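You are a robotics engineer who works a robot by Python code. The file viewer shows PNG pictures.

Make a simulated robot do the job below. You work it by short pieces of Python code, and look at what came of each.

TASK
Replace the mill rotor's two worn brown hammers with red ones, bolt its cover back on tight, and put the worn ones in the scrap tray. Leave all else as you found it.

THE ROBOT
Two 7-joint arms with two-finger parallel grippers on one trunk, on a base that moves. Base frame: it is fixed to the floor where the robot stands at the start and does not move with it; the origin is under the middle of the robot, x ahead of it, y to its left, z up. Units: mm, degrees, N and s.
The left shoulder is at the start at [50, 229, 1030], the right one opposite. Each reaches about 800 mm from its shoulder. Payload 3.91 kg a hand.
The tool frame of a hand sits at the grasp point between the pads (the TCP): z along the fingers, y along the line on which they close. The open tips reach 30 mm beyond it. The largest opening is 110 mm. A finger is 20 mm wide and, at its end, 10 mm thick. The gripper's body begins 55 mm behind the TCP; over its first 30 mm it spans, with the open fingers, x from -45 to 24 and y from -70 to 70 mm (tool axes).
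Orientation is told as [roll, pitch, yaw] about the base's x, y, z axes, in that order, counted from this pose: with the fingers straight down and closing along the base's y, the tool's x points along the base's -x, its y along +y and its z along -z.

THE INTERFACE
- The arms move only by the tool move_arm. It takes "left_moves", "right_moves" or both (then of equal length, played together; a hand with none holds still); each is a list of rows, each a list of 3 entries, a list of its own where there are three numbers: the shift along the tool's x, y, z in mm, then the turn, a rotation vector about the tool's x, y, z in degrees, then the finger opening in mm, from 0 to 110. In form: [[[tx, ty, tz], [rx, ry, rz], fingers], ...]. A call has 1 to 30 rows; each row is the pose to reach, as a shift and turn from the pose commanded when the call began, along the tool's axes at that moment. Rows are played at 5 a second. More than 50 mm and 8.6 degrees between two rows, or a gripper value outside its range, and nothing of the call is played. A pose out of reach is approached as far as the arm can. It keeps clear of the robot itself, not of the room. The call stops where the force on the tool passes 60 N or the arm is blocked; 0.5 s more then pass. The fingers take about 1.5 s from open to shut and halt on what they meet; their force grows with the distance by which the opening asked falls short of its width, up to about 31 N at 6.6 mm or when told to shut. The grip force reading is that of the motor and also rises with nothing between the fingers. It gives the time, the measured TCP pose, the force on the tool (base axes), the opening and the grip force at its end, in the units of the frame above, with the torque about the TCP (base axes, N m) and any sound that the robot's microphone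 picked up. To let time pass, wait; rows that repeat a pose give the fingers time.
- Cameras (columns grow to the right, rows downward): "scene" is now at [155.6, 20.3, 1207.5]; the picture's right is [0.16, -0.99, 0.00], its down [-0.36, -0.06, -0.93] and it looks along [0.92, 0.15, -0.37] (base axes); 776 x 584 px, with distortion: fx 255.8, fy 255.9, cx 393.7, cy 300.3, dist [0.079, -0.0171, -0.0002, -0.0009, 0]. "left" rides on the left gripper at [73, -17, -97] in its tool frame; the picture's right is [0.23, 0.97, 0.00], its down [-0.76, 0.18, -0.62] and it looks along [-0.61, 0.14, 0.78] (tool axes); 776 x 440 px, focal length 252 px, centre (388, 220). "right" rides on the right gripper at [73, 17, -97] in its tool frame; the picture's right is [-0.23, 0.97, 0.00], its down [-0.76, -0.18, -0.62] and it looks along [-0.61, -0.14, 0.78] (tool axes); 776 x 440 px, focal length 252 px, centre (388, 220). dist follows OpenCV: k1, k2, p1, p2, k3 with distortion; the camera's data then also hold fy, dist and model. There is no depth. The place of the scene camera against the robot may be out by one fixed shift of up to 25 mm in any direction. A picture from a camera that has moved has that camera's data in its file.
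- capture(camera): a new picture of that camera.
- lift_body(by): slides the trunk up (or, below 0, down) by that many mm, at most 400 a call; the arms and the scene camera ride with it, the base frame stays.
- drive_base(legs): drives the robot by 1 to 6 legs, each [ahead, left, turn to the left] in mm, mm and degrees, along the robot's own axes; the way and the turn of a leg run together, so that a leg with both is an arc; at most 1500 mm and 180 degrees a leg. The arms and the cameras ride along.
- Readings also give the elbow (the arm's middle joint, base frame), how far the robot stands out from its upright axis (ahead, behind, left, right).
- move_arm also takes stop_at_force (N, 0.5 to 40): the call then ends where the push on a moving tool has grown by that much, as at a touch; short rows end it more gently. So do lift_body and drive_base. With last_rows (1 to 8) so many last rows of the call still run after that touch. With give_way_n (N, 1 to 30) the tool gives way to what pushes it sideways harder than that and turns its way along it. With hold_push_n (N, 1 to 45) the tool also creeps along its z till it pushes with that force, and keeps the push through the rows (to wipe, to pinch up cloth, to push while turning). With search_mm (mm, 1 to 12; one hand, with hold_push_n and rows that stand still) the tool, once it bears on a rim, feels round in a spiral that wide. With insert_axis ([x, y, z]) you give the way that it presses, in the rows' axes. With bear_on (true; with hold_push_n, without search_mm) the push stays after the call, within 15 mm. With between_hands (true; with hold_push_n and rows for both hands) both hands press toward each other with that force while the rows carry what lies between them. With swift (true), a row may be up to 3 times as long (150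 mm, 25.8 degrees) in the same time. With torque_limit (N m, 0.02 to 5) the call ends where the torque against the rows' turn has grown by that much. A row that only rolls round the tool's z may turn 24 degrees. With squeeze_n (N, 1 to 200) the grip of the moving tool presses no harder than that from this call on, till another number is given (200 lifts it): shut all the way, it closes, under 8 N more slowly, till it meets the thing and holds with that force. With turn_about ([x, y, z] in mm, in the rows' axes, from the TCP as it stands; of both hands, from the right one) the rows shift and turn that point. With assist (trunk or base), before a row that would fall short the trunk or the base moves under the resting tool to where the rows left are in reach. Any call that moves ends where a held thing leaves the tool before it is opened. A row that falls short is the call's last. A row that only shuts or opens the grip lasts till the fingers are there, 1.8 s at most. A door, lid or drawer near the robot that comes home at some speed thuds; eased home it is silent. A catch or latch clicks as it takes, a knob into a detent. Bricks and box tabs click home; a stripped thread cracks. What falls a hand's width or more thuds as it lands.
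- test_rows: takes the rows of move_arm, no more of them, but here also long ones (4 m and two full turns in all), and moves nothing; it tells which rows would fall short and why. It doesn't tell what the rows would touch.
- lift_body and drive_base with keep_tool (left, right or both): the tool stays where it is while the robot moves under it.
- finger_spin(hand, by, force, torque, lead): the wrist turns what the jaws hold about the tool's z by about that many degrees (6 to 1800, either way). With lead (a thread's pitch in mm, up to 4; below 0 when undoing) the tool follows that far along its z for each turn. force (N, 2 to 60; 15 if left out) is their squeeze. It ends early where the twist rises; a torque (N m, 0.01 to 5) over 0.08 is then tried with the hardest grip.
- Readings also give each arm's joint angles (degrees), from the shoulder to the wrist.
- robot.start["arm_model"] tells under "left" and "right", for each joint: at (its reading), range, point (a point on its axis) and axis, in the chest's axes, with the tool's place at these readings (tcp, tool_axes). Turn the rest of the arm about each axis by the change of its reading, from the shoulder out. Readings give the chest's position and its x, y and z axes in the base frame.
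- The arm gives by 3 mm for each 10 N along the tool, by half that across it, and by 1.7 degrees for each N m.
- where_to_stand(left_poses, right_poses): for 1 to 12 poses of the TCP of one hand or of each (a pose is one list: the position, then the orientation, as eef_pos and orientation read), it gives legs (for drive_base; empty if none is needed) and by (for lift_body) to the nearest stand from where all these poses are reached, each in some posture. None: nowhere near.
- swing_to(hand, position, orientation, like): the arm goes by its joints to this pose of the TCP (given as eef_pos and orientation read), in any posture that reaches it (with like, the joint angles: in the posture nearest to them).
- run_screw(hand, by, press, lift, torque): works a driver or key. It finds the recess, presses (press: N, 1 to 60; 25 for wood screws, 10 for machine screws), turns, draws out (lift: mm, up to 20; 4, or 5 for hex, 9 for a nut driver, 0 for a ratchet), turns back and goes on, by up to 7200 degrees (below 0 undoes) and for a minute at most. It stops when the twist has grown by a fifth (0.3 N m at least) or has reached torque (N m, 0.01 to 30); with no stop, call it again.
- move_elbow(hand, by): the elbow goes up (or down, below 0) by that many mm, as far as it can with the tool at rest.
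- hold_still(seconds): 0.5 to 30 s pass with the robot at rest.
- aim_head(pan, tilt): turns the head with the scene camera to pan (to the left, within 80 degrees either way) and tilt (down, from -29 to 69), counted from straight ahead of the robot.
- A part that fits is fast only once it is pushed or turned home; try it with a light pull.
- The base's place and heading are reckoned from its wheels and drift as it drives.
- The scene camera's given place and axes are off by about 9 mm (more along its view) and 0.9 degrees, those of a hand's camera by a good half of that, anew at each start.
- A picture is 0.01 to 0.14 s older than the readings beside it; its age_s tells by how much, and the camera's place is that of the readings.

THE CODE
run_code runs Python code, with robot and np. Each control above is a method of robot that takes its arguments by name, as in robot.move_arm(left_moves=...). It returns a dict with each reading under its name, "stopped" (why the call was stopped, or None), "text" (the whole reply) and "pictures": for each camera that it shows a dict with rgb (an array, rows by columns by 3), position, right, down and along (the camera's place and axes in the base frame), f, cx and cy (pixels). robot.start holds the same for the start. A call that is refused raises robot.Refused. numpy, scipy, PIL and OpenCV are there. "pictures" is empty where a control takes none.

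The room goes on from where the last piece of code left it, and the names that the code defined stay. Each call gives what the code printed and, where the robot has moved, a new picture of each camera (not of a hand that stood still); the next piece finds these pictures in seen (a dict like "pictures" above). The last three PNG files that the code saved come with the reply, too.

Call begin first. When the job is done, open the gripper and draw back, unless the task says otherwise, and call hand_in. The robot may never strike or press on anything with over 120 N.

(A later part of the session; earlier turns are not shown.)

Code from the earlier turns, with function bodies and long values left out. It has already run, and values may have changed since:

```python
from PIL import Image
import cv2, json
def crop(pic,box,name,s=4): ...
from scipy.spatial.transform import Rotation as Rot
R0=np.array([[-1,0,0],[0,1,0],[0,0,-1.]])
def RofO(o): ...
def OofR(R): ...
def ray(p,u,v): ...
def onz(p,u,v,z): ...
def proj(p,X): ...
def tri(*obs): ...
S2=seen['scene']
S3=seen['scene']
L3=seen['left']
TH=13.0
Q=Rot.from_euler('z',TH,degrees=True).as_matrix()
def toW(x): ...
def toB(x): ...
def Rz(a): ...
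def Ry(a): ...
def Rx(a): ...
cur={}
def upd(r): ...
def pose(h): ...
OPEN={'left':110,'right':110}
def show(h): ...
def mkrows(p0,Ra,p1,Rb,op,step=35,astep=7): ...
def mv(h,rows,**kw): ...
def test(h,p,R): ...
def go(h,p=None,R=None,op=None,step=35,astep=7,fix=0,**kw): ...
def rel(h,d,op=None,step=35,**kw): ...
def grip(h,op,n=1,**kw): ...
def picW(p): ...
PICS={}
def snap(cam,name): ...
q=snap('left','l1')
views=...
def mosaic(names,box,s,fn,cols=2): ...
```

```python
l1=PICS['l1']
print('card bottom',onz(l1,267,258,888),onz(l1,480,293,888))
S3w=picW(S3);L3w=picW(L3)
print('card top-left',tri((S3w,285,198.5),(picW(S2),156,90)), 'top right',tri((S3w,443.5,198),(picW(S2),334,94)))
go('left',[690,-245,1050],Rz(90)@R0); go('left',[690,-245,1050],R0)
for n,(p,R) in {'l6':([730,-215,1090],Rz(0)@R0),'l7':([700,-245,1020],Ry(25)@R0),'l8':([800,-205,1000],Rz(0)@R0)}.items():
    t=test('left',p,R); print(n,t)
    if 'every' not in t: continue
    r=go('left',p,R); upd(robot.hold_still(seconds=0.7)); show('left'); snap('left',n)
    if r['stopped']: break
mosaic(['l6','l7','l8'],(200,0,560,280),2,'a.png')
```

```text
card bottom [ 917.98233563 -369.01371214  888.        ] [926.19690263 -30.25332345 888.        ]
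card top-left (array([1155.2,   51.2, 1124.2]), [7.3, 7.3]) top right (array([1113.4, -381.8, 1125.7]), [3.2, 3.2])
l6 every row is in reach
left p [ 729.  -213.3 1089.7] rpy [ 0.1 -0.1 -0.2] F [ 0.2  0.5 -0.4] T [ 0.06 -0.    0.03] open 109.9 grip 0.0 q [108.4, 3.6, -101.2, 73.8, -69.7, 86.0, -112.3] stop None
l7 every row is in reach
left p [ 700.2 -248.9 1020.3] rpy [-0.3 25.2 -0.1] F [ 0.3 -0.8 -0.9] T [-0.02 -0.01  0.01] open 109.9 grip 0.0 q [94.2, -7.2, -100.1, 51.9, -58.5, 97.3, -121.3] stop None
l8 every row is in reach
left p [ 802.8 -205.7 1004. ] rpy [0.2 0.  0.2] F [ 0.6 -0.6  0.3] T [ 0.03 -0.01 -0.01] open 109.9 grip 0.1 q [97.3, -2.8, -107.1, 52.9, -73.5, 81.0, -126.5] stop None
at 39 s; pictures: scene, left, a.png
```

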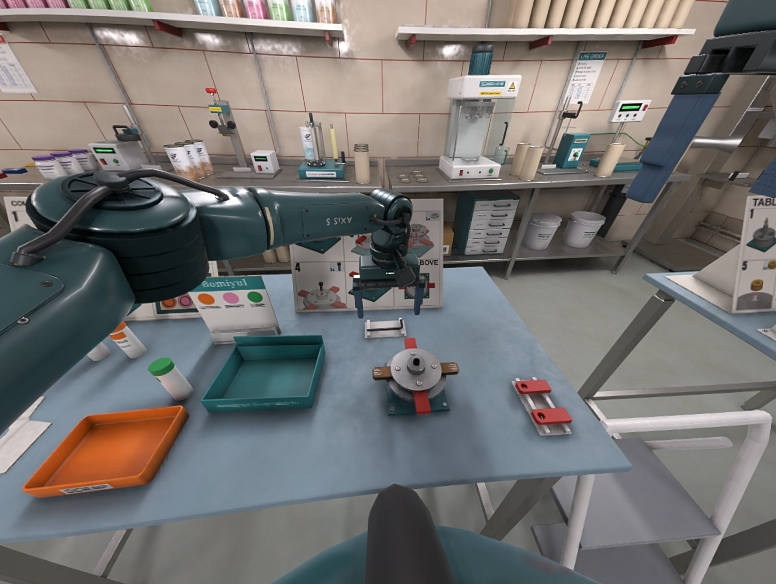

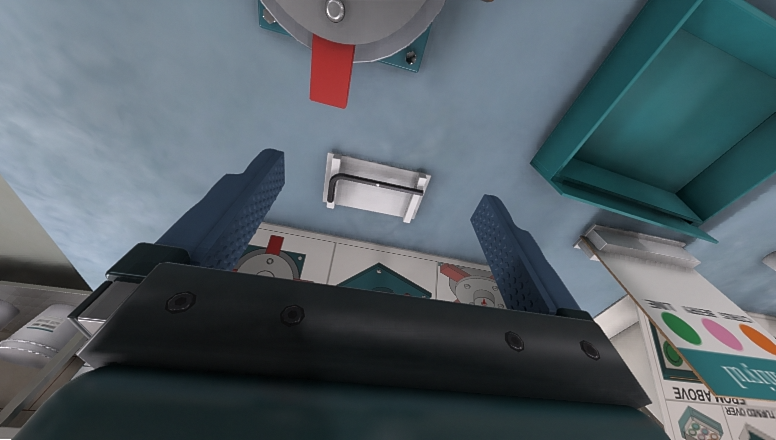

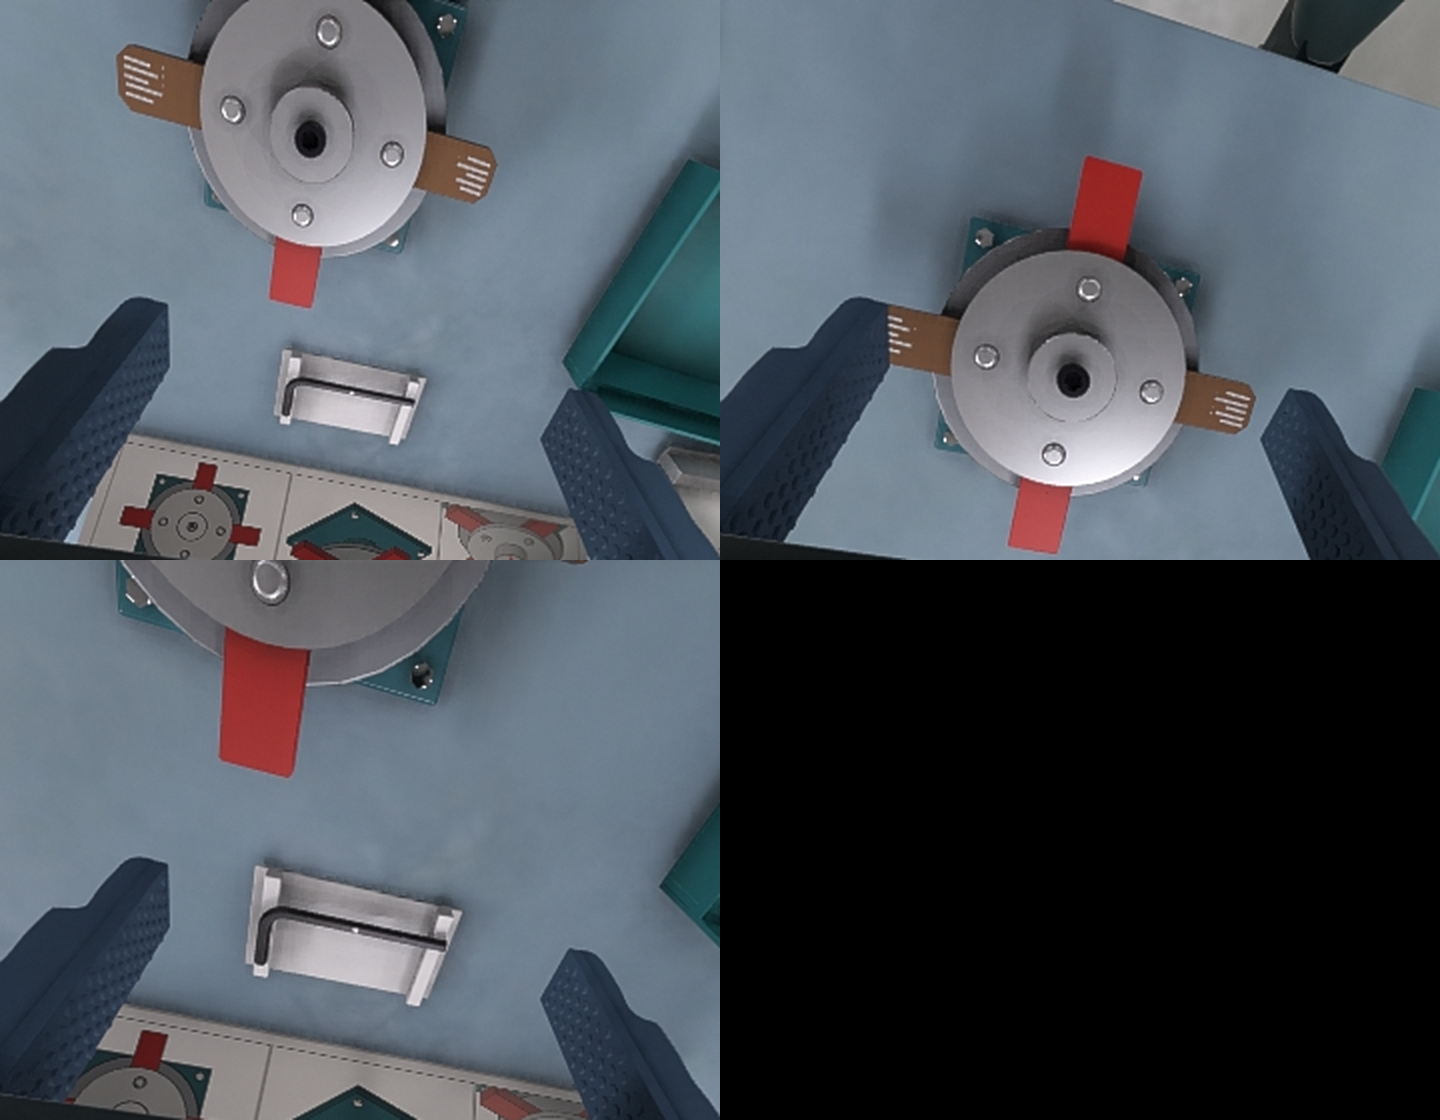

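```python
from scipy.optimize import least_squares
def T(d,ox,oy,x0=200,y0=0,s=2): return {k:(x0+(x-ox)/s,y0+(y-oy)/s) for k,(x,y) in d.items()}
OBS={'l1':T(dict(N=(586,298),R=(378,436),L=(705,513),F=(513,621),B=(543,513),NR=(372,108),NL=(813,236)),0,0,240,20,4),
'l2':T(dict(N=(376,214),R=(256,292),L=(445,335),F=(335,393),B=(352,341),NR=(252,101),NL=(507,175)),0,0),
'l3':T(dict(N=(1040,227),R=(1017,355),L=(1180,263),F=(1138,381),B=(1094,337),NR=(934,225),NL=(1141,78)),720,0),
'l4':T(dict(R=(383,732),F=(260,815),N=(452,860),L=(339,922),B=(357,861),FR=(257,623),NR=(513,700)),0,560),
'l5':T(dict(F=(1136,733),L=(1010,816),R=(1198,861),N=(1084,923),B=(1109,862),FL=(1004,623),FR=(1261,701)),720,560),
'l6':T(dict(N=(329,31),R=(232,109),L=(392,154),F=(302,215),B=(310,140),NL=(447,23)),0,0),
'l7':T(dict(N=(1089,289),R=(986,356),L=(1151,391),F=(1053,454),B=(1073,381),NR=(984,238)),720,0),
'l8':T(dict(F=(269,582),FL=(422,676),FR=(137,593)),0,560)}
CAL={'left':np.zeros(7),'right':np.zeros(7)}
def corr(q,c=None):
    c=CAL[q['cam']] if c is None else c
    o=dict(q); A=np.stack([q['right'],q['down'],q['along']],1)
    U,_,Vt=np.linalg.svd(A);A=U@Vt
    o['position']=q['position']+A@c[:3]; A=A@Rot.from_rotvec(c[3:6],degrees=True).as_matrix()
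    o['right'],o['down'],o['along']=A.T; o['f']=q['f']*(1+c[6]/100); return o
def bundle(OBS,cam,known={},fprior=0.5):
    names=sorted({k for o in OBS.values() for k in o}-set(known))
    X0=[tri(*[(PICS[n],*o[k]) for n,o in OBS.items() if k in o])[0] for k in names]
    def res(x):
        P=dict(zip(names,x[7:].reshape(-1,3)));P.update(known);out=[]
        for n,o in OBS.items():
            q=corr(PICS[n],x[:7])
            for k,uv in o.items(): out+=list(proj(q,P[k])-uv)
        return np.r_[out,x[:3]/5*0.4,x[3:6]/0.6*0.4,x[6]/fprior*0.4]
    s=least_squares(res,np.r_[np.zeros(7),np.ravel(X0)],loss='soft_l1',f_scale=0.7)
    print('cal',s.x[:7].round(2),'rms',np.sqrt(np.mean(s.fun[:-7]**2)).round(2))
    i=0
    for n,o in OBS.items():
        e=s.fun[i:i+2*len(o)].reshape(-1,2); i+=2*len(o); print(n,e.mean(0).round(2),e.std(0).round(2))
    P=dict(zip(names,s.x[7:].reshape(-1,3)))
    for k,v in P.items(): print(k,v.round(2))
    return s.x[:7],P
CAL['left'],PT=bundle(OBS,'left')
for n in ['l1','l2','l5','l7']:
    q=PICS[n]; print(q['tR'].T@(q['position']-q['tp']))
```

```text
cal [ 0.41 -3.99  2.   -0.53  0.19  0.24  0.12] rms 0.31
l1 [-0.15  0.01] [0.15 0.18]
l2 [0.34 0.17] [0.14 0.27]
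l3 [-0.04 -0.22] [0.21 0.24]
l4 [-0.25 -0.38] [0.33 0.25]
l5 [0.02 0.3 ] [0.31 0.22]
l6 [0.18 0.18] [0.08 0.24]
l7 [-0.04 -0.03] [0.17 0.4 ]
l8 [-0.07 -0.13] [0.08 0.2 ]
B [ 696.98 -249.06  939.76]
F [ 733.61 -249.69  919.03]
FL [ 749.61 -197.26  863.88]
FR [ 748.   -301.52  869.72]
L [ 697.47 -212.55  918.99]
N [ 660.2  -248.5   919.01]
NL [ 645.92 -196.88  869.75]
NR [ 644.33 -299.94  868.9 ]
R [ 696.28 -285.69  918.91]
[ 72.61197473 -16.60473969 -97.45600929]
[ 73.27777987 -17.44299103 -97.52804233]
[ 74.48021778 -16.74747516 -97.39953406]
[ 72.22571297 -15.92471697 -97.89003921]
at 39 s; pictures: none, as the robot has not moved
```

```python
for n in ['l1','l2','l3','l4','l5','l6','l7','l8']:
    q=PICS[n]; A=np.stack([q['right'],q['down'],q['along']],1)
    M=q['tR'].T@A
    print(n,(q['tR'].T@(q['position']-q['tp'])).round(2),Rot.from_matrix(M).as_euler('xyz',degrees=True).round(2))
for i in range(3):
    upd(robot.hold_still(seconds=0.5)); q=snap('left','t'); print(pose('left')[0].round(2),q['position'].round(2))
crop(PICS['l8'],(310,140,445,235),'a.png',10)
C=lambda n: corr(PICS[n]) if PICS[n]['cam']!='scene' else PICS[n]
def ortho(n,c,half,z,s=8,gamma=1.0):
    q=C(n); N=int(2*half*s)
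    a=(np.arange(N)+0.5)/s-half
    U=c[0]-a[:,None]+0*a[None,:]; V=c[1]-a[None,:]+0*a[:,None]
    D=np.stack([U,V,np.full_like(U,z)],-1)-q['position']
    x=(D@q['right'])/(D@q['along']); y=(D@q['down'])/(D@q['along'])
    if 'dist' in q:
        r2=x*x+y*y;k=q['dist'];f=1+k[0]*r2+k[1]*r2*r2; x,y=x*f+2*k[2]*x*y+k[3]*(r2+2*x*x),y*f+k[2]*(r2+2*y*y)+2*k[3]*x*y
    im=cv2.remap(q['rgb'],(q['cx']+q['f']*x-0.5).astype('f4'),(q['cy']+q['f']*y-0.5).astype('f4'),cv2.INTER_CUBIC)
    if gamma!=1: im=(255*(im/255.)**gamma).astype('u1')
    return im
def grid(im,c,half,s,stepmm=10):
    im=im.copy()
    for u in np.arange(np.ceil((c[0]-half)/stepmm)*stepmm,c[0]+half,stepmm):
        y=int((c[0]+half-u)*s); cv2.line(im,(0,y),(12,y),(255,255,0),1); cv2.putText(im,str(int(u)),(14,y+4),0,0.4,(255,255,0),1)
        for v in np.arange(np.ceil((c[1]-half)/stepmm)*stepmm,c[1]+half,stepmm):
            x=int((c[1]+half-v)*s); cv2.circle(im,(x,y),1,(0,255,0),-1)
    for v in np.arange(np.ceil((c[1]-half)/stepmm)*stepmm,c[1]+half,stepmm):
        x=int((c[1]+half-v)*s); cv2.putText(im,str(int(v)),(x-16,12),0,0.4,(255,255,0),1)
    return im
def orthos(names,c,half,z,s,fn,cols=2,gamma=1.0,stepmm=10):
    ims=[grid(ortho(n,c,half,z,s,gamma),c,half,s,stepmm) for n in names]
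    while len(ims)%cols: ims.append(ims[0]*0)
    Image.fromarray(np.vstack([np.hstack(ims[i:i+cols]) for i in range(0,len(ims),cols)])).save(fn)
orthos(['l2','l3','l4','l5','l6','l7'],PT['B'],10,939.8,22,'b.png',3,0.45,5)
```

```text
l1 [ 72.61 -16.6  -97.46] [-3.834e+01 -6.000e-02  7.687e+01]
l2 [ 73.28 -17.44 -97.53] [-3.840e+01  2.000e-02  7.696e+01]
l3 [ 72.91 -17.71 -97.54] [-3.847e+01  3.000e-02  7.691e+01]
l4 [ 73.93 -17.73 -98.13] [-3.850e+01  2.000e-02  7.684e+01]
l5 [ 74.48 -16.75 -97.4 ] [-38.41   0.17  76.91]
l6 [ 70.8  -18.37 -98.26] [-3.850e+01 -3.000e-02  7.681e+01]
l7 [ 72.23 -15.92 -97.89] [-3.850e+01 -4.000e-02  7.675e+01]
l8 [ 71.68 -16.23 -96.06] [-38.47   0.    76.91]
[ 802.81 -205.66 1004.  ] [ 731.19 -222.48 1099.9 ]
[ 802.81 -205.66 1004.  ] [ 731.17 -222.58 1099.9 ]
[ 802.79 -205.76 1004.  ] [ 731.17 -222.58 1099.9 ]
at 40 s; pictures: scene, a.png, b.png
```

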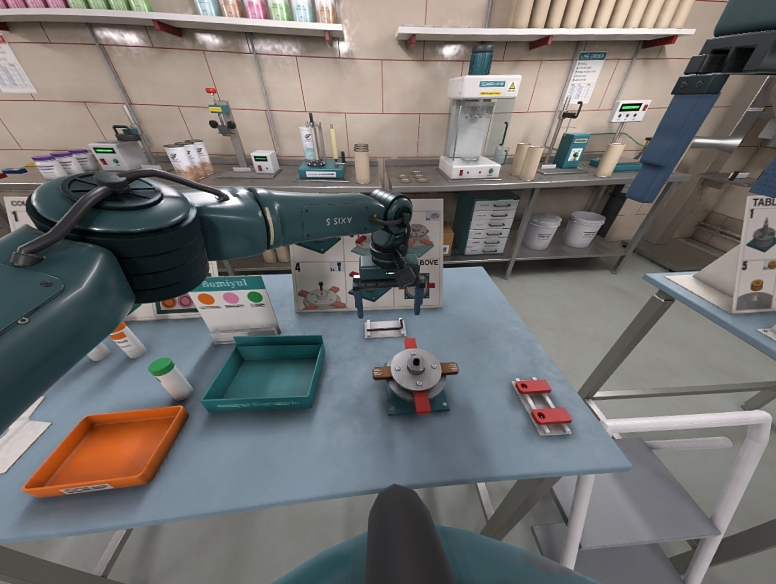

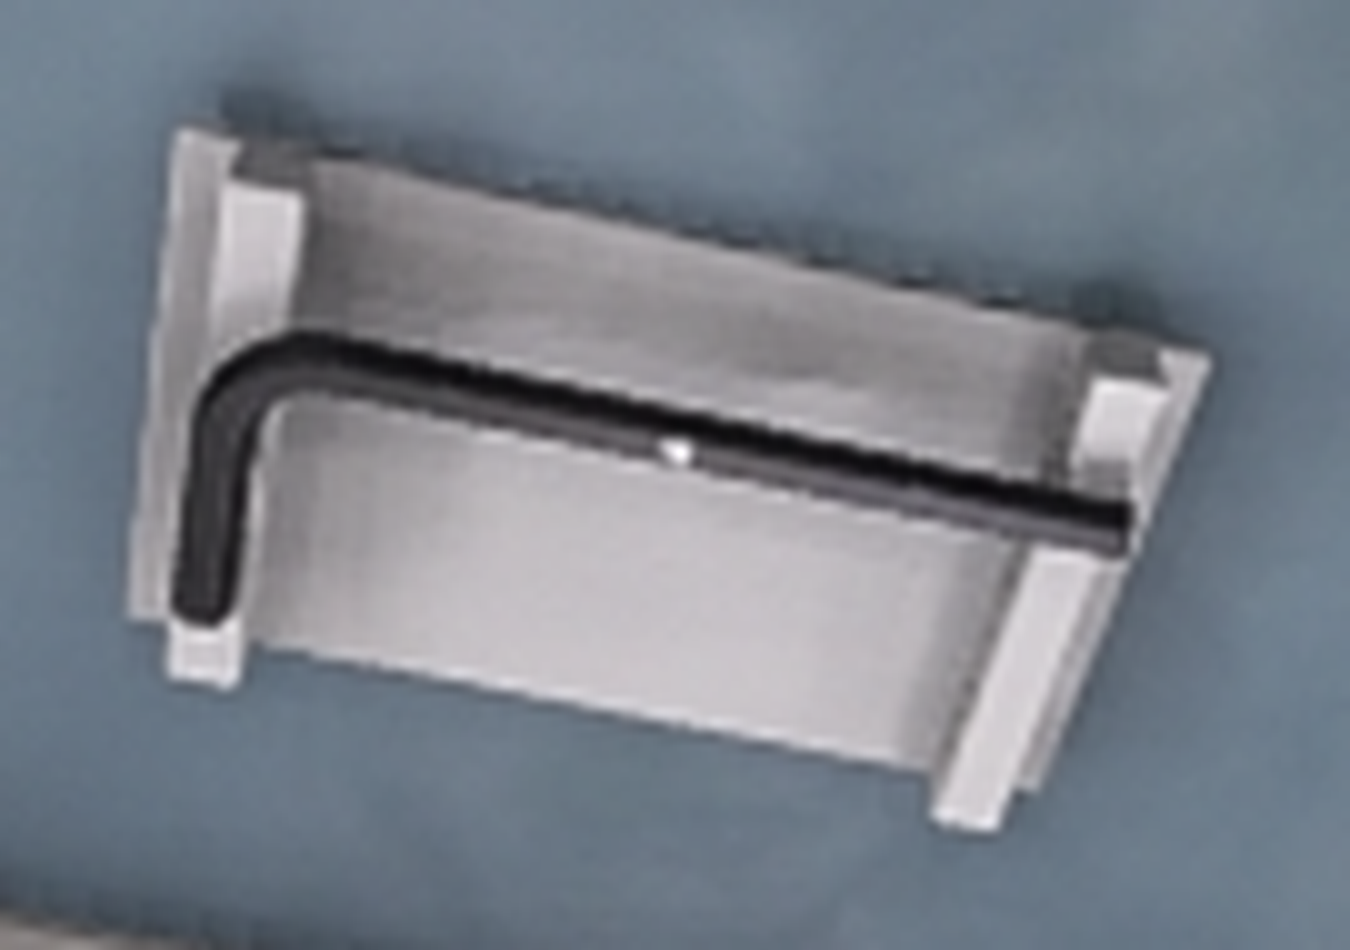

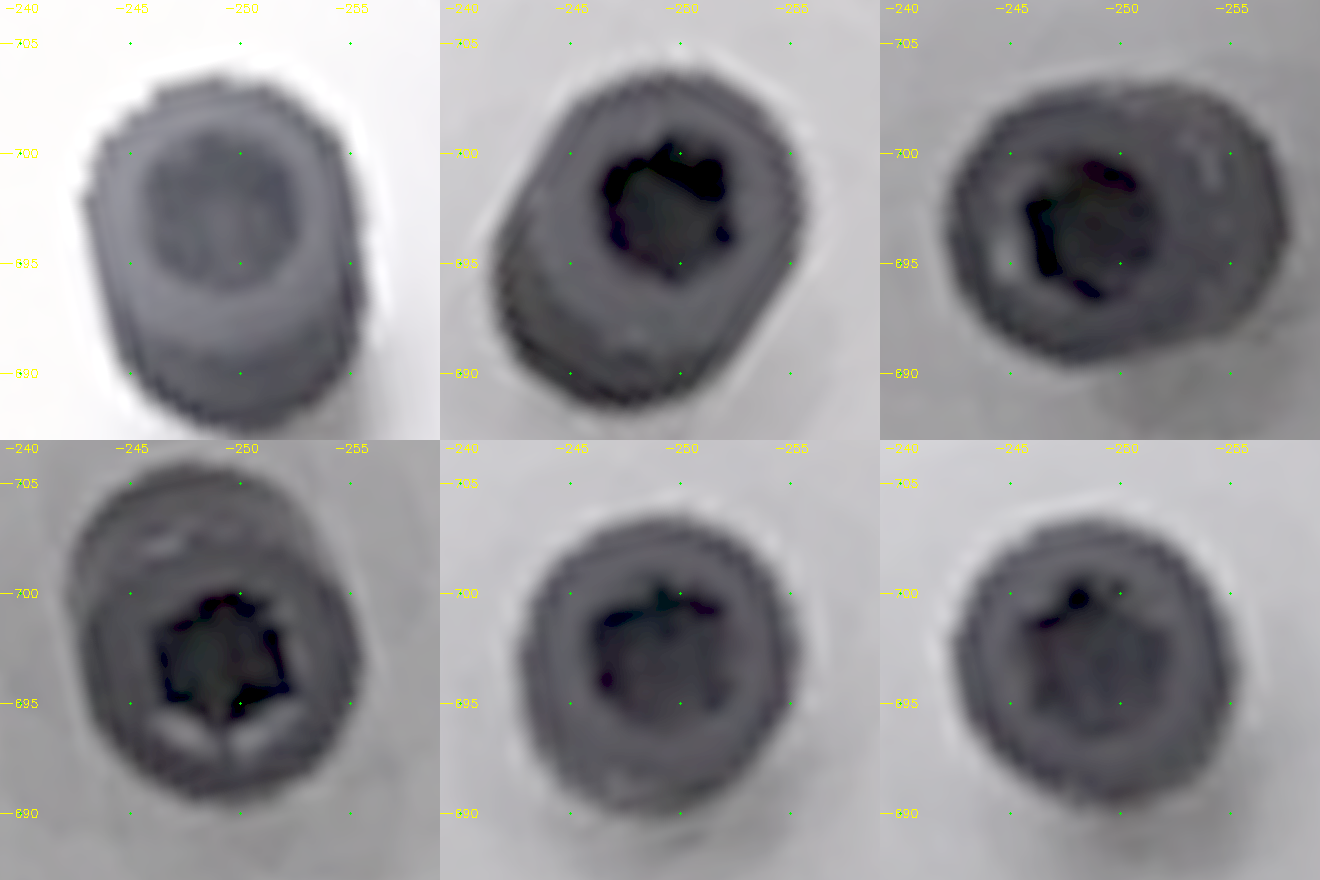

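```python
l8=C('l8');l6=C('l6');l2=C('l2');l3=C('l3')
def c10(x,y): return 310+x/10,140+y/10
print('dot',tri((l8,*c10(677,452)),(l6,200+351/2,393/2),(l2,200+378/2,527/2)))
print('rail corner',tri((l8,*c10(968,828)),(l6,200+394/2,443/2)))
print('plate corner',tri((l8,*c10(1212,355)),(l6,200+426/2,379/2),(l2,200+461/2,506/2)))
print('plate corner',tri((l8,*c10(178,128)),(l6,200+283/2,348/2),(l2,200+304/2,479/2)))
orthos(['l8','l6','l2','l1'],[845,-205],60,880,6,'a.png',2)
orthos(['l2','l5','l4','l7'],[697,-249],105,912,3.5,'b.png',2,stepmm=20)
```

```text
dot (array([ 861.9, -200.9,  874.1]), [0.7, 0.4, 0.3])
rail corner (array([ 892.3, -161.4,  886.7]), [0.8, 0.8])
plate corner (array([ 847.4, -146. ,  857.5]), [0.7, 0.7, 0.2])
plate corner (array([ 846.2, -254.9,  856.7]), [0.4, 0.7, 0.5])
at 40 s; pictures: a.png, b.png
```

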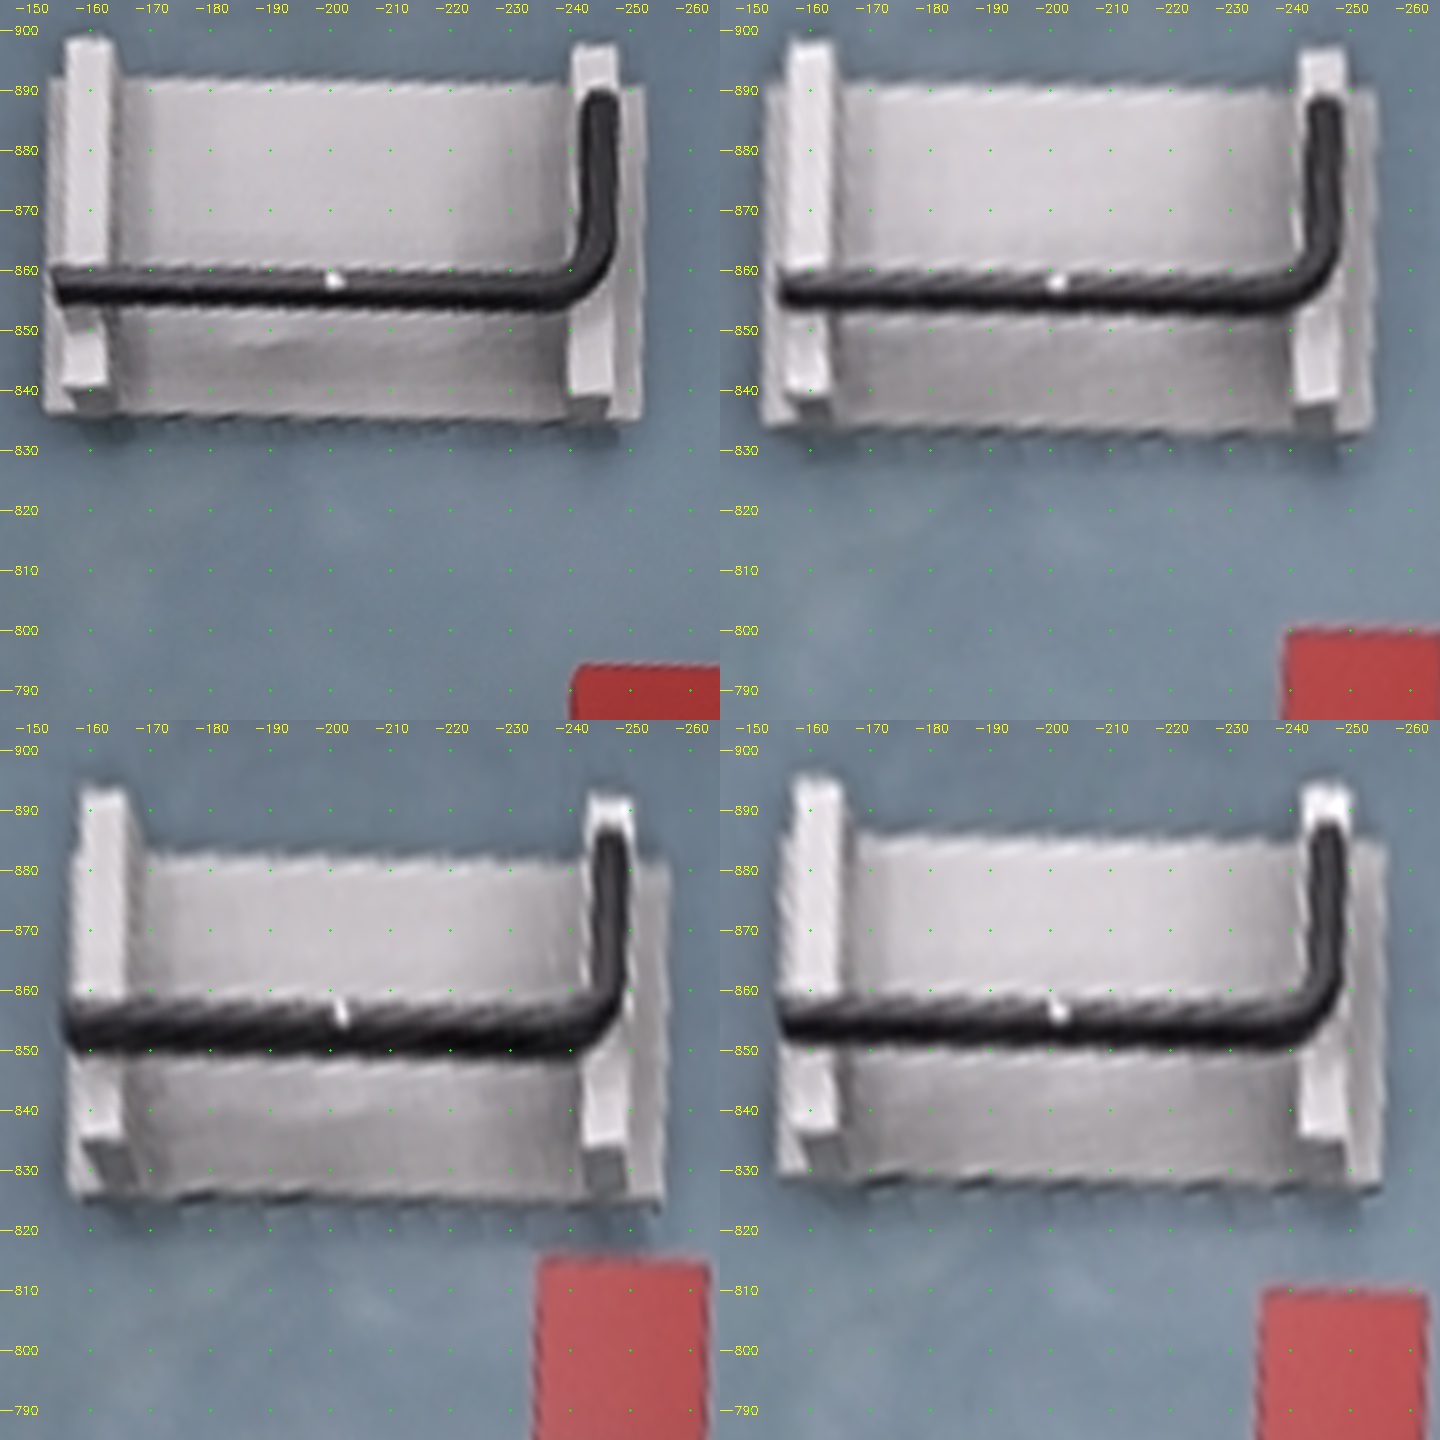

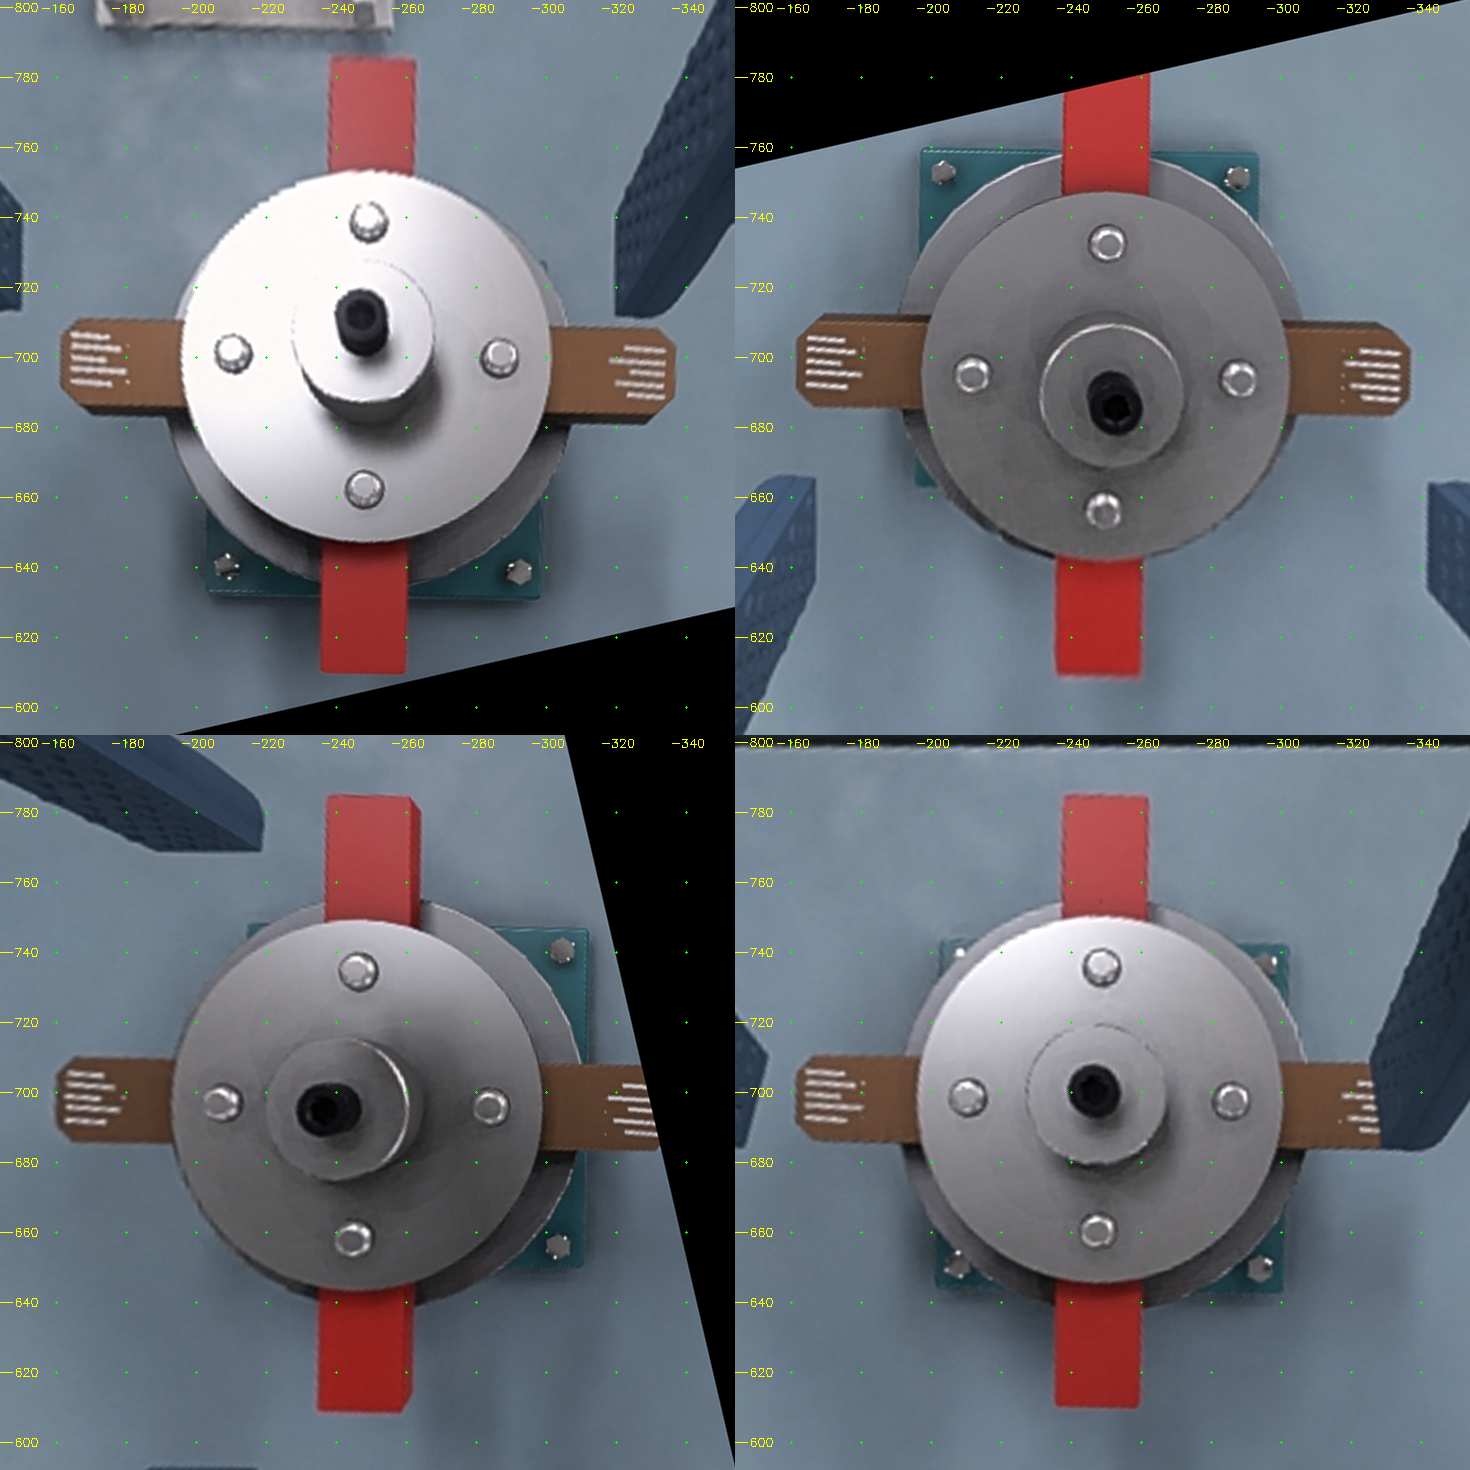

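```python
MOUNT={'left':[],'right':[]}
def camA(q):
    A=np.stack([q['right'],q['down'],q['along']],1);U,_,Vt=np.linalg.svd(A);return U@Vt
def addmount(q):
    MOUNT[q['cam']].append((q['tR'].T@(q['position']-q['tp']),q['tR'].T@camA(q)))
for n in ['l1','l2','l3','l4','l5','l6','l7','l8']: addmount(PICS[n])
go('left',[640,-230,1100],Rz(90)@R0)
print(test('left',[540,-230,1150],Rz(180)@R0))
go('left',[540,-230,1150],Rz(180)@R0); show('left')
q=snap('left','back'); addmount(q)
```

```text
every row is in reach
left p [ 539.7 -230.1 1149.1] rpy [ 2.000e-01 -1.000e-01 -1.799e+02] F [0.2 0.3 0.2] T [0.01 0.03 0.03] open 109.9 grip 0.1 q [147.1, 0.7, -113.0, 106.5, -33.8, 64.2, 79.6] stop None
at 46 s; pictures: scene, left
```

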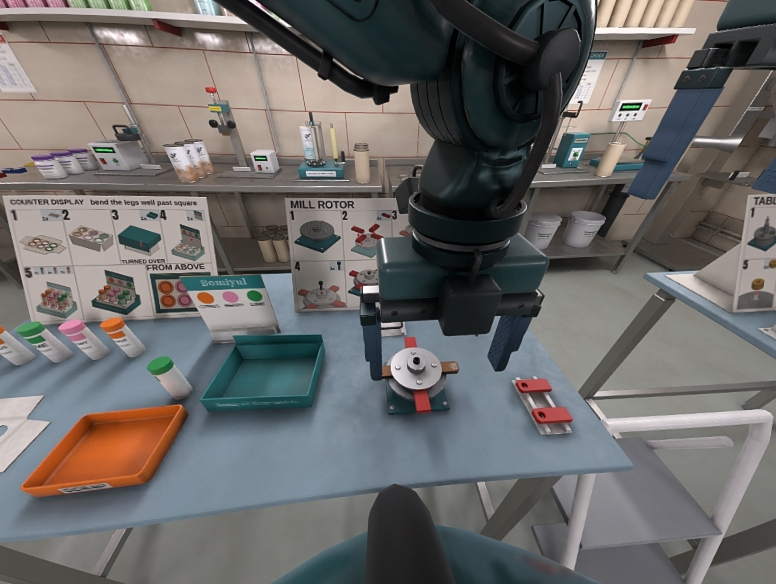

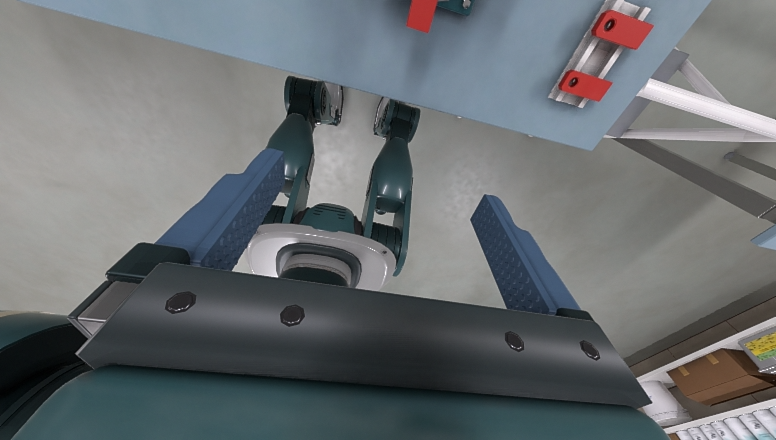

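```python
b=C('back')
print('edge',onz(b,100,26,857).round(),onz(b,592,150,857).round())
print('wheels',onz(b,287,77,150).round(),onz(b,420,110,150).round(),onz(b,405,275,600).round())
for z in (700,800,900): print('waist front',z,onz(b,325,228,z).round())
print('holes',tri((b,610,24.5),(C('l5'),580.5,198.5)),tri((b,573.5,82),(C('l5'),546,238)))
print(cur['stands out'],cur['chest position'])
Sw=picW(seen['scene'])
print('tray',[onz(picW(L3),*uv,885).round() for uv in [(553,2),(632,29),(591,96),(517,74)]])
print('teal',[onz(picW(L3),*uv,895).round() for uv in [(415,34),(507,71),(470,141),(388,104)]])
```

```text
edge [526. 119. 857.] [ 525. -577.  857.]
wheels [349. 111. 150.] [ 348. -421.  150.] [-158. -469.  600.]
waist front 700 [ 116. -150.  700.]
waist front 800 [ 208. -161.  800.]
waist front 900 [ 300. -173.  900.]
holes (array([ 664.3, -465.5,  879.7]), [0.1, 0.1]) (array([ 603.8, -465.7,  878.4]), [0.0, 0.0])
[402.0, 295.0, 295.0, 551.0] [285.2, -111.5, 1199.5]
tray [array([579., 168., 885.]), array([579., 323., 885.]), array([687., 330., 885.]), array([685., 165., 885.])]
teal [array([670., -42., 895.]), array([685., 140., 895.]), array([823., 129., 895.]), array([790., -62., 895.])]
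at 46 s; pictures: none, as the robot has not moved
```

```python
go('left',[620,-230,1100],Rz(90)@R0); go('left',[640,-225,1060],R0)
r=upd(robot.drive_base(legs=[[60,-15,0]])); print(r['stopped'],r['robot x, y, heading'],toW(r['chest position']))
upd(robot.hold_still(seconds=1))
def cpose(h,q=None):
    if q is None:
        q=picW(robot.capture(camera=h)['pictures'][h])
    m=np.mean([a for a,b in MOUNT[h]],0); M=Rot.from_matrix([b for a,b in MOUNT[h]]).mean().as_matrix()
    R=camA(q)@M.T
    return q['position']-R@m,R
for n,(p,R) in {'m1':([692,-245,1005],Rz(0)@R0),'m2':([692,-245,1005],Rz(90)@R0),'m3':([692,-245,1005],Rz(180)@R0)}.items():
    r=go('left',p,R); upd(robot.hold_still(seconds=0.7)); show('left'); addmount(snap('left',n)); print(cpose('left')[0])
    if r['stopped']: break
orthos(['m1','m2','m3'],[697,-249],55,919,6,'a.png',2)
```

```text
None [344.6, -115.1, 12.9] [ 312.50710785 -187.60716283 1199.2       ]
left p [ 691.1 -244.6 1003.7] rpy [ 0.1 -0.2 -0.3] F [-0.2 -0.1  0. ] T [-0.01 -0.01  0.  ] open 109.9 grip 0.1 q [103.8, 4.5, -105.4, 96.5, -77.7, 74.7, -91.5] stop None
[ 692.18671644 -244.38193909 1003.40122057]
left p [ 691.9 -245.6 1005.6] rpy [ 0.1  0.  90.3] F [-0.3 -0.4  0.2] T [0.   0.01 0.  ] open 109.9 grip 0.0 q [110.3, 2.3, -111.4, 95.9, -70.4, 68.7, -3.6] stop None
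[ 692.55495939 -245.30761374 1006.0327667 ]
left p [ 693.1 -244.5 1005.1] rpy [ 5.0e-01 -1.0e-01  1.8e+02] F [-0.4  1.1 -0.4] T [-0.01  0.02  0.01] open 109.9 grip 0.1 q [119.5, -1.9, -121.6, 96.4, -59.0, 58.2, 80.9] stop None
[ 693.50317901 -243.03811239 1005.37778936]
at 64 s; pictures: scene, right, left, a.png
```

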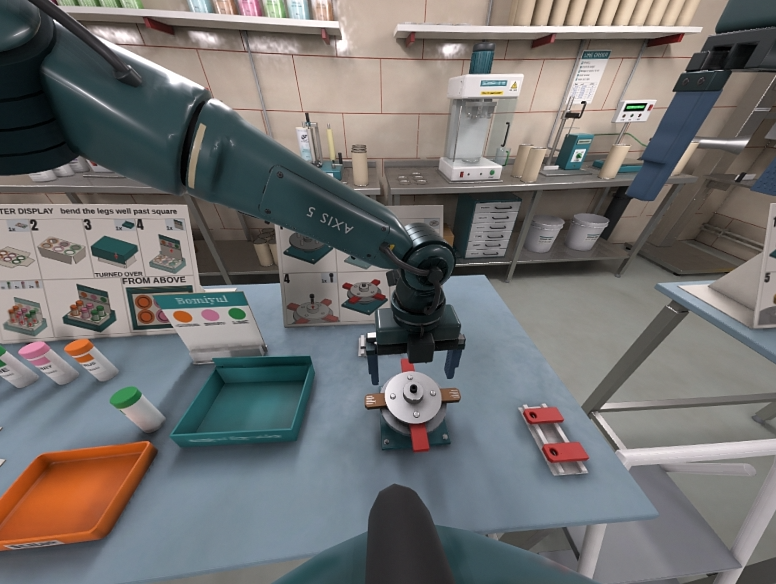

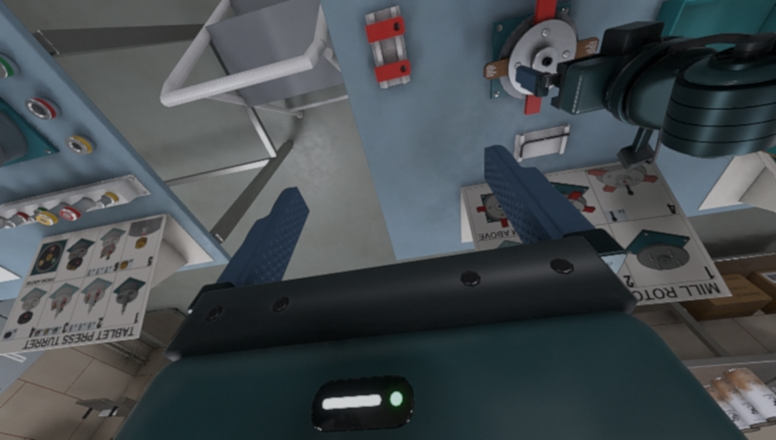

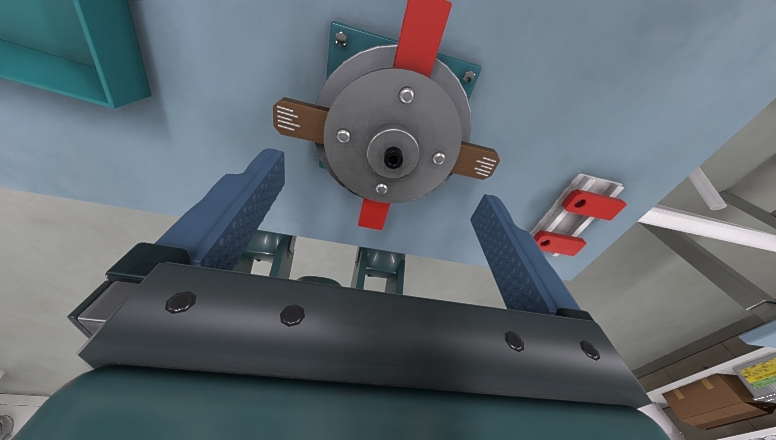

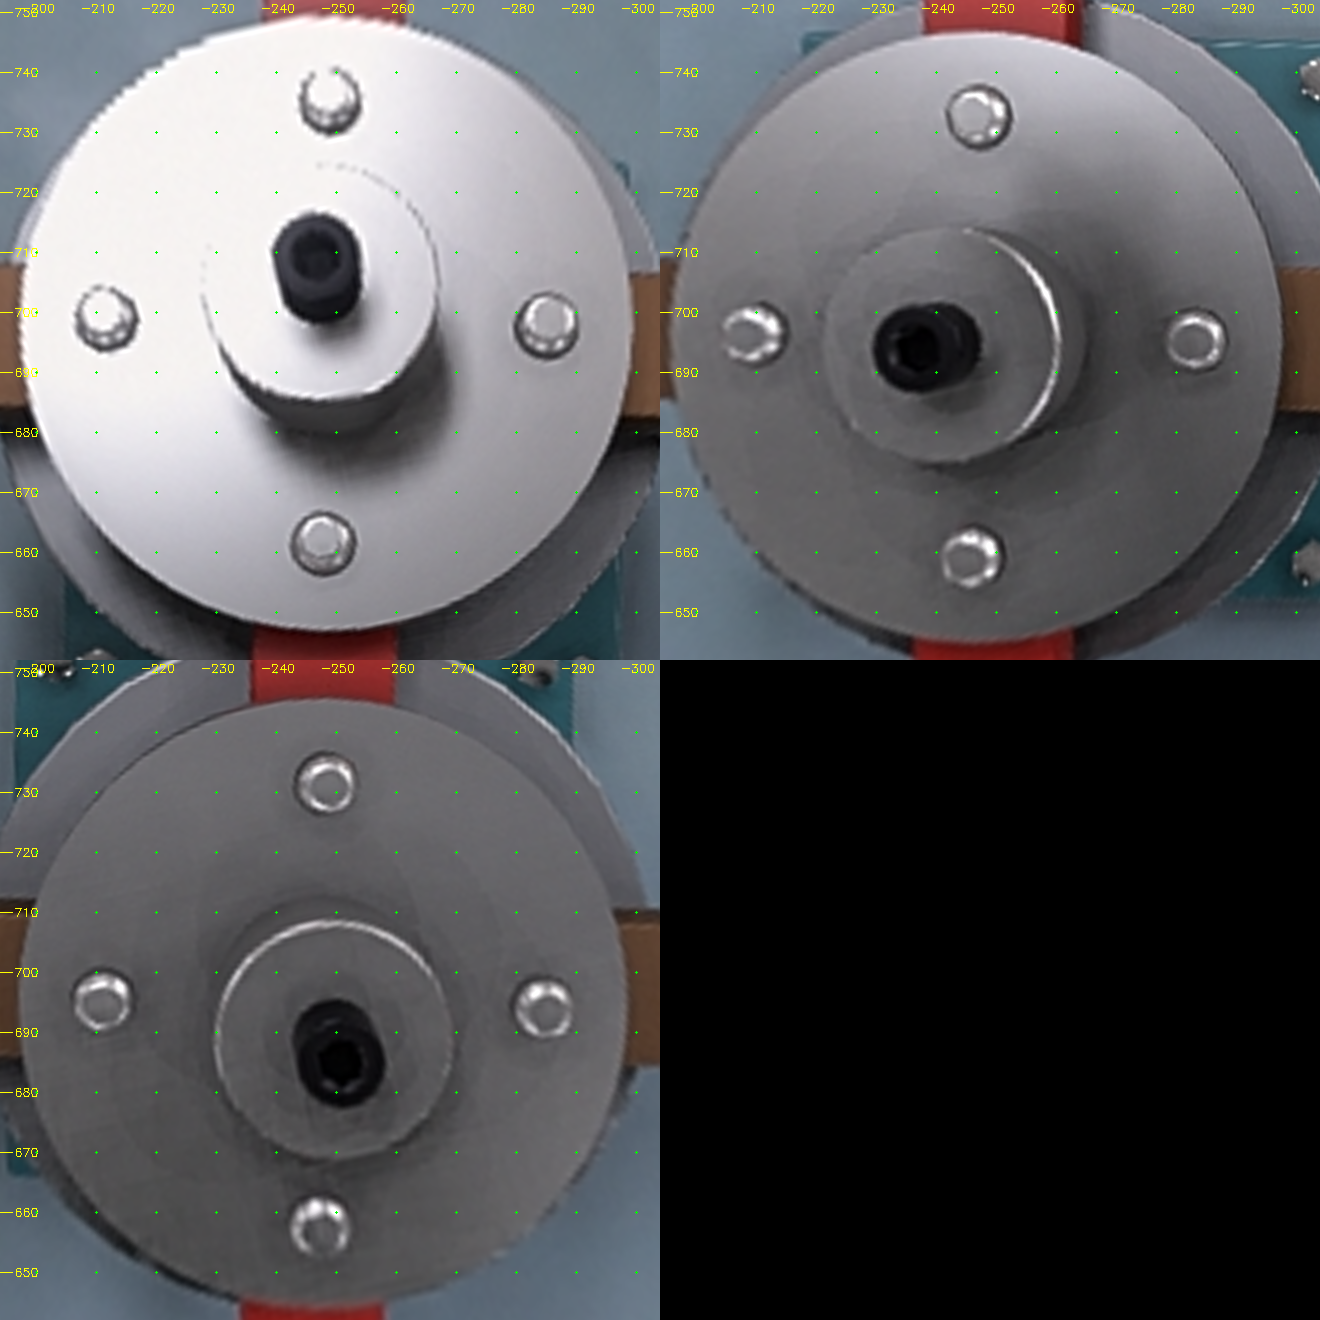

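```python
from scipy.ndimage import map_coordinates, gaussian_filter
def projN(q,X):
    D=X-q['position']; z=D@q['along']
    return q['cx']+q['f']*(D@q['right'])/z, q['cy']+q['f']*(D@q['down'])/z
def samp(q,X,img):
    u,v=projN(q,X); return map_coordinates(img,[v-0.5,u-0.5],order=3,mode='nearest')
def ringfit(n,c,z,r0,r1,mode='dark',na=48):
    q=C(n); g=q['rgb'].astype(float).mean(2); c=np.array(c[:2],float)
    for it in range(3):
        a=np.linspace(0,2*np.pi,na,endpoint=False); rr=np.linspace(r0,r1,60)
        X=np.stack([c[0]+np.cos(a)[:,None]*rr,c[1]+np.sin(a)[:,None]*rr,np.full((na,60),z)],-1)
        I=samp(q,X,g)
        k=I.argmin(1) if mode=='dark' else np.abs(np.gradient(I,axis=1)).argmax(1)
        P=X[np.arange(na),k,:2]
        s=least_squares(lambda x:np.linalg.norm(P-x[:2],axis=1)-x[2],[*c,(r0+r1)/2],loss='cauchy',f_scale=0.25); c=s.x[:2]
    return s.x
OBS2={}
for n in ['l1','l2','l3','l4','l5','l6','l7','m1','m2','m3']:
    out=[];OBS2[n]={}
    for k in 'NFLR':
        c0=PT[k][:2].copy()
        if n[0]=='m': c0+={'m1':[1.4,0.6],'m2':[-1.3,2.7],'m3':[-2.4,1]}[n]
        x=ringfit(n,c0,919,3.6,6.5); out.append(x); OBS2[n][k]=tuple(proj(C(n),[x[0],x[1],919]))
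    out=np.array(out); q=C(n)
    print(n,out.mean(0).round(2),'span',np.linalg.norm(out[0,:2]-out[1,:2]).round(2),np.linalg.norm(out[2,:2]-out[3,:2]).round(2),'cam',q['position'].round(1),'age',q['age_s'])
```

```text
l1 [ 697.07 -248.91    4.86] span 73.42 73.34 cam [ 613.4 -259.  1135.4] age 0.091
l2 [ 697.05 -249.23    4.91] span 73.52 73.42 cam [ 614.2 -260.4 1097. ] age 0.103
l3 [ 697.31 -249.3     5.05] span 73.6 73.41 cam [ 625.5 -205.1 1102.8] age 0.074
l4 [ 696.59 -248.31    5.36] span 73.71 73.94 cam [ 708.3 -319.7 1104.2] age 0.083
l5 [ 696.74 -249.19    5.38] span 73.76 73.5 cam [ 765.2 -227.  1103.1] age 0.083
l6 [ 697.25 -249.13    4.97] span 73.01 73.01 cam [ 656.1 -231.6 1183.8] age 0.097
l7 [ 697.1  -248.78    4.98] span 73.12 73.01 cam [ 673.  -264.3 1136.9] age 0.089
m1 [ 698.28 -248.47    4.92] span 73.88 73.57 cam [ 617.  -261.1 1096.4] age 0.075
m2 [ 695.72 -246.34    5.37] span 73.61 73.6 cam [ 710.3 -319.9 1099.4] age 0.077
m3 [ 694.32 -247.99    5.44] span 74.03 73.61 cam [ 768.5 -225.4 1098.5] age 0.078
at 64 s; pictures: none, as the robot has not moved
```

```python
for n in ['l2','l4','l5','back','m1','m2','m3']:
    q=PICS[n]; M=q['tR'].T@camA(q)
    print(n,(q['tR'].T@(q['position']-q['tp'])).round(2),Rot.from_matrix(M).as_euler('xyz',degrees=True).round(2),q['along'].round(4),q['f'],q['cx'],q['cy'], np.round(OBS2.get(n,{}).get('N',0),1))
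c1,P1=bundle({k:v for k,v in OBS2.items() if k[0]=='l'},'left')
c2,P2=bundle({k:v for k,v in OBS2.items() if k[0]=='m'},'left')
```

```text
l2 [ 73.28 -17.44 -97.53] [-3.840e+01  2.000e-02  7.696e+01] [ 0.6066  0.1394 -0.7827] 251.5 388.0 220.0 [388.3 107.5]
l4 [ 73.93 -17.73 -98.13] [-3.850e+01  2.000e-02  7.684e+01] [-0.1448  0.6048 -0.7831] 251.5 388.0 220.0 [425.6 151.1]
l5 [ 74.48 -16.75 -97.4 ] [-38.41   0.17  76.91] [-0.6032 -0.1444 -0.7844] 251.5 388.0 220.0 [382.6 182.1]
back [ 72.93 -16.84 -97.69] [-3.858e+01  3.000e-02  7.689e+01] [-0.6083 -0.1456 -0.7801] 251.5 388.0 220.0 0
m1 [ 71.73 -16.7  -97.08] [-38.56  -0.09  76.83] [ 0.6108  0.139  -0.7796] 251.5 388.0 220.0 [391.4 104. ]
m2 [ 72.49 -17.84 -97.83] [-3.859e+01  1.000e-02  7.686e+01] [-0.1464  0.6066 -0.7814] 251.5 388.0 220.0 [429.1 156.5]
m3 [ 73.3  -18.21 -97.79] [-38.53  -0.19  76.99] [-0.6089 -0.1445 -0.78  ] 251.5 388.0 220.0 [381.8 189.1]
cal [ 1.04 -3.1   3.26 -0.2  -0.04  0.37  0.05] rms 0.24
l1 [-0.05  0.22] [0.05 0.06]
l2 [0.27 0.23] [0.04 0.07]
l3 [-0.04 -0.22] [0.05 0.04]
l4 [-0.07 -0.59] [0.07 0.17]
l5 [-0.1   0.27] [0.08 0.04]
l6 [ 0.04 -0.03] [0.03 0.1 ]
l7 [-0.03 -0.  ] [0.14 0.18]
F [ 733.23 -249.75  919.53]
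L [ 697.48 -212.71  919.79]
N [ 660.38 -248.35  919.95]
R [ 696.06 -285.42  919.88]
cal [ 1.02 -2.29 -1.9   0.07  0.17  0.22 -0.01] rms 0.31
m1 [ 0.27 -0.21] [0.05 0.07]
m2 [-0.53 -0.06] [0.07 0.07]
m3 [0.19 0.29] [0.06 0.13]
F [ 733.59 -248.87  919.14]
L [ 696.8 -210.9  919.4]
N [ 658.78 -247.79  919.81]
R [ 695.56 -285.62  919.84]
at 64 s; pictures: none, as the robot has not moved
```

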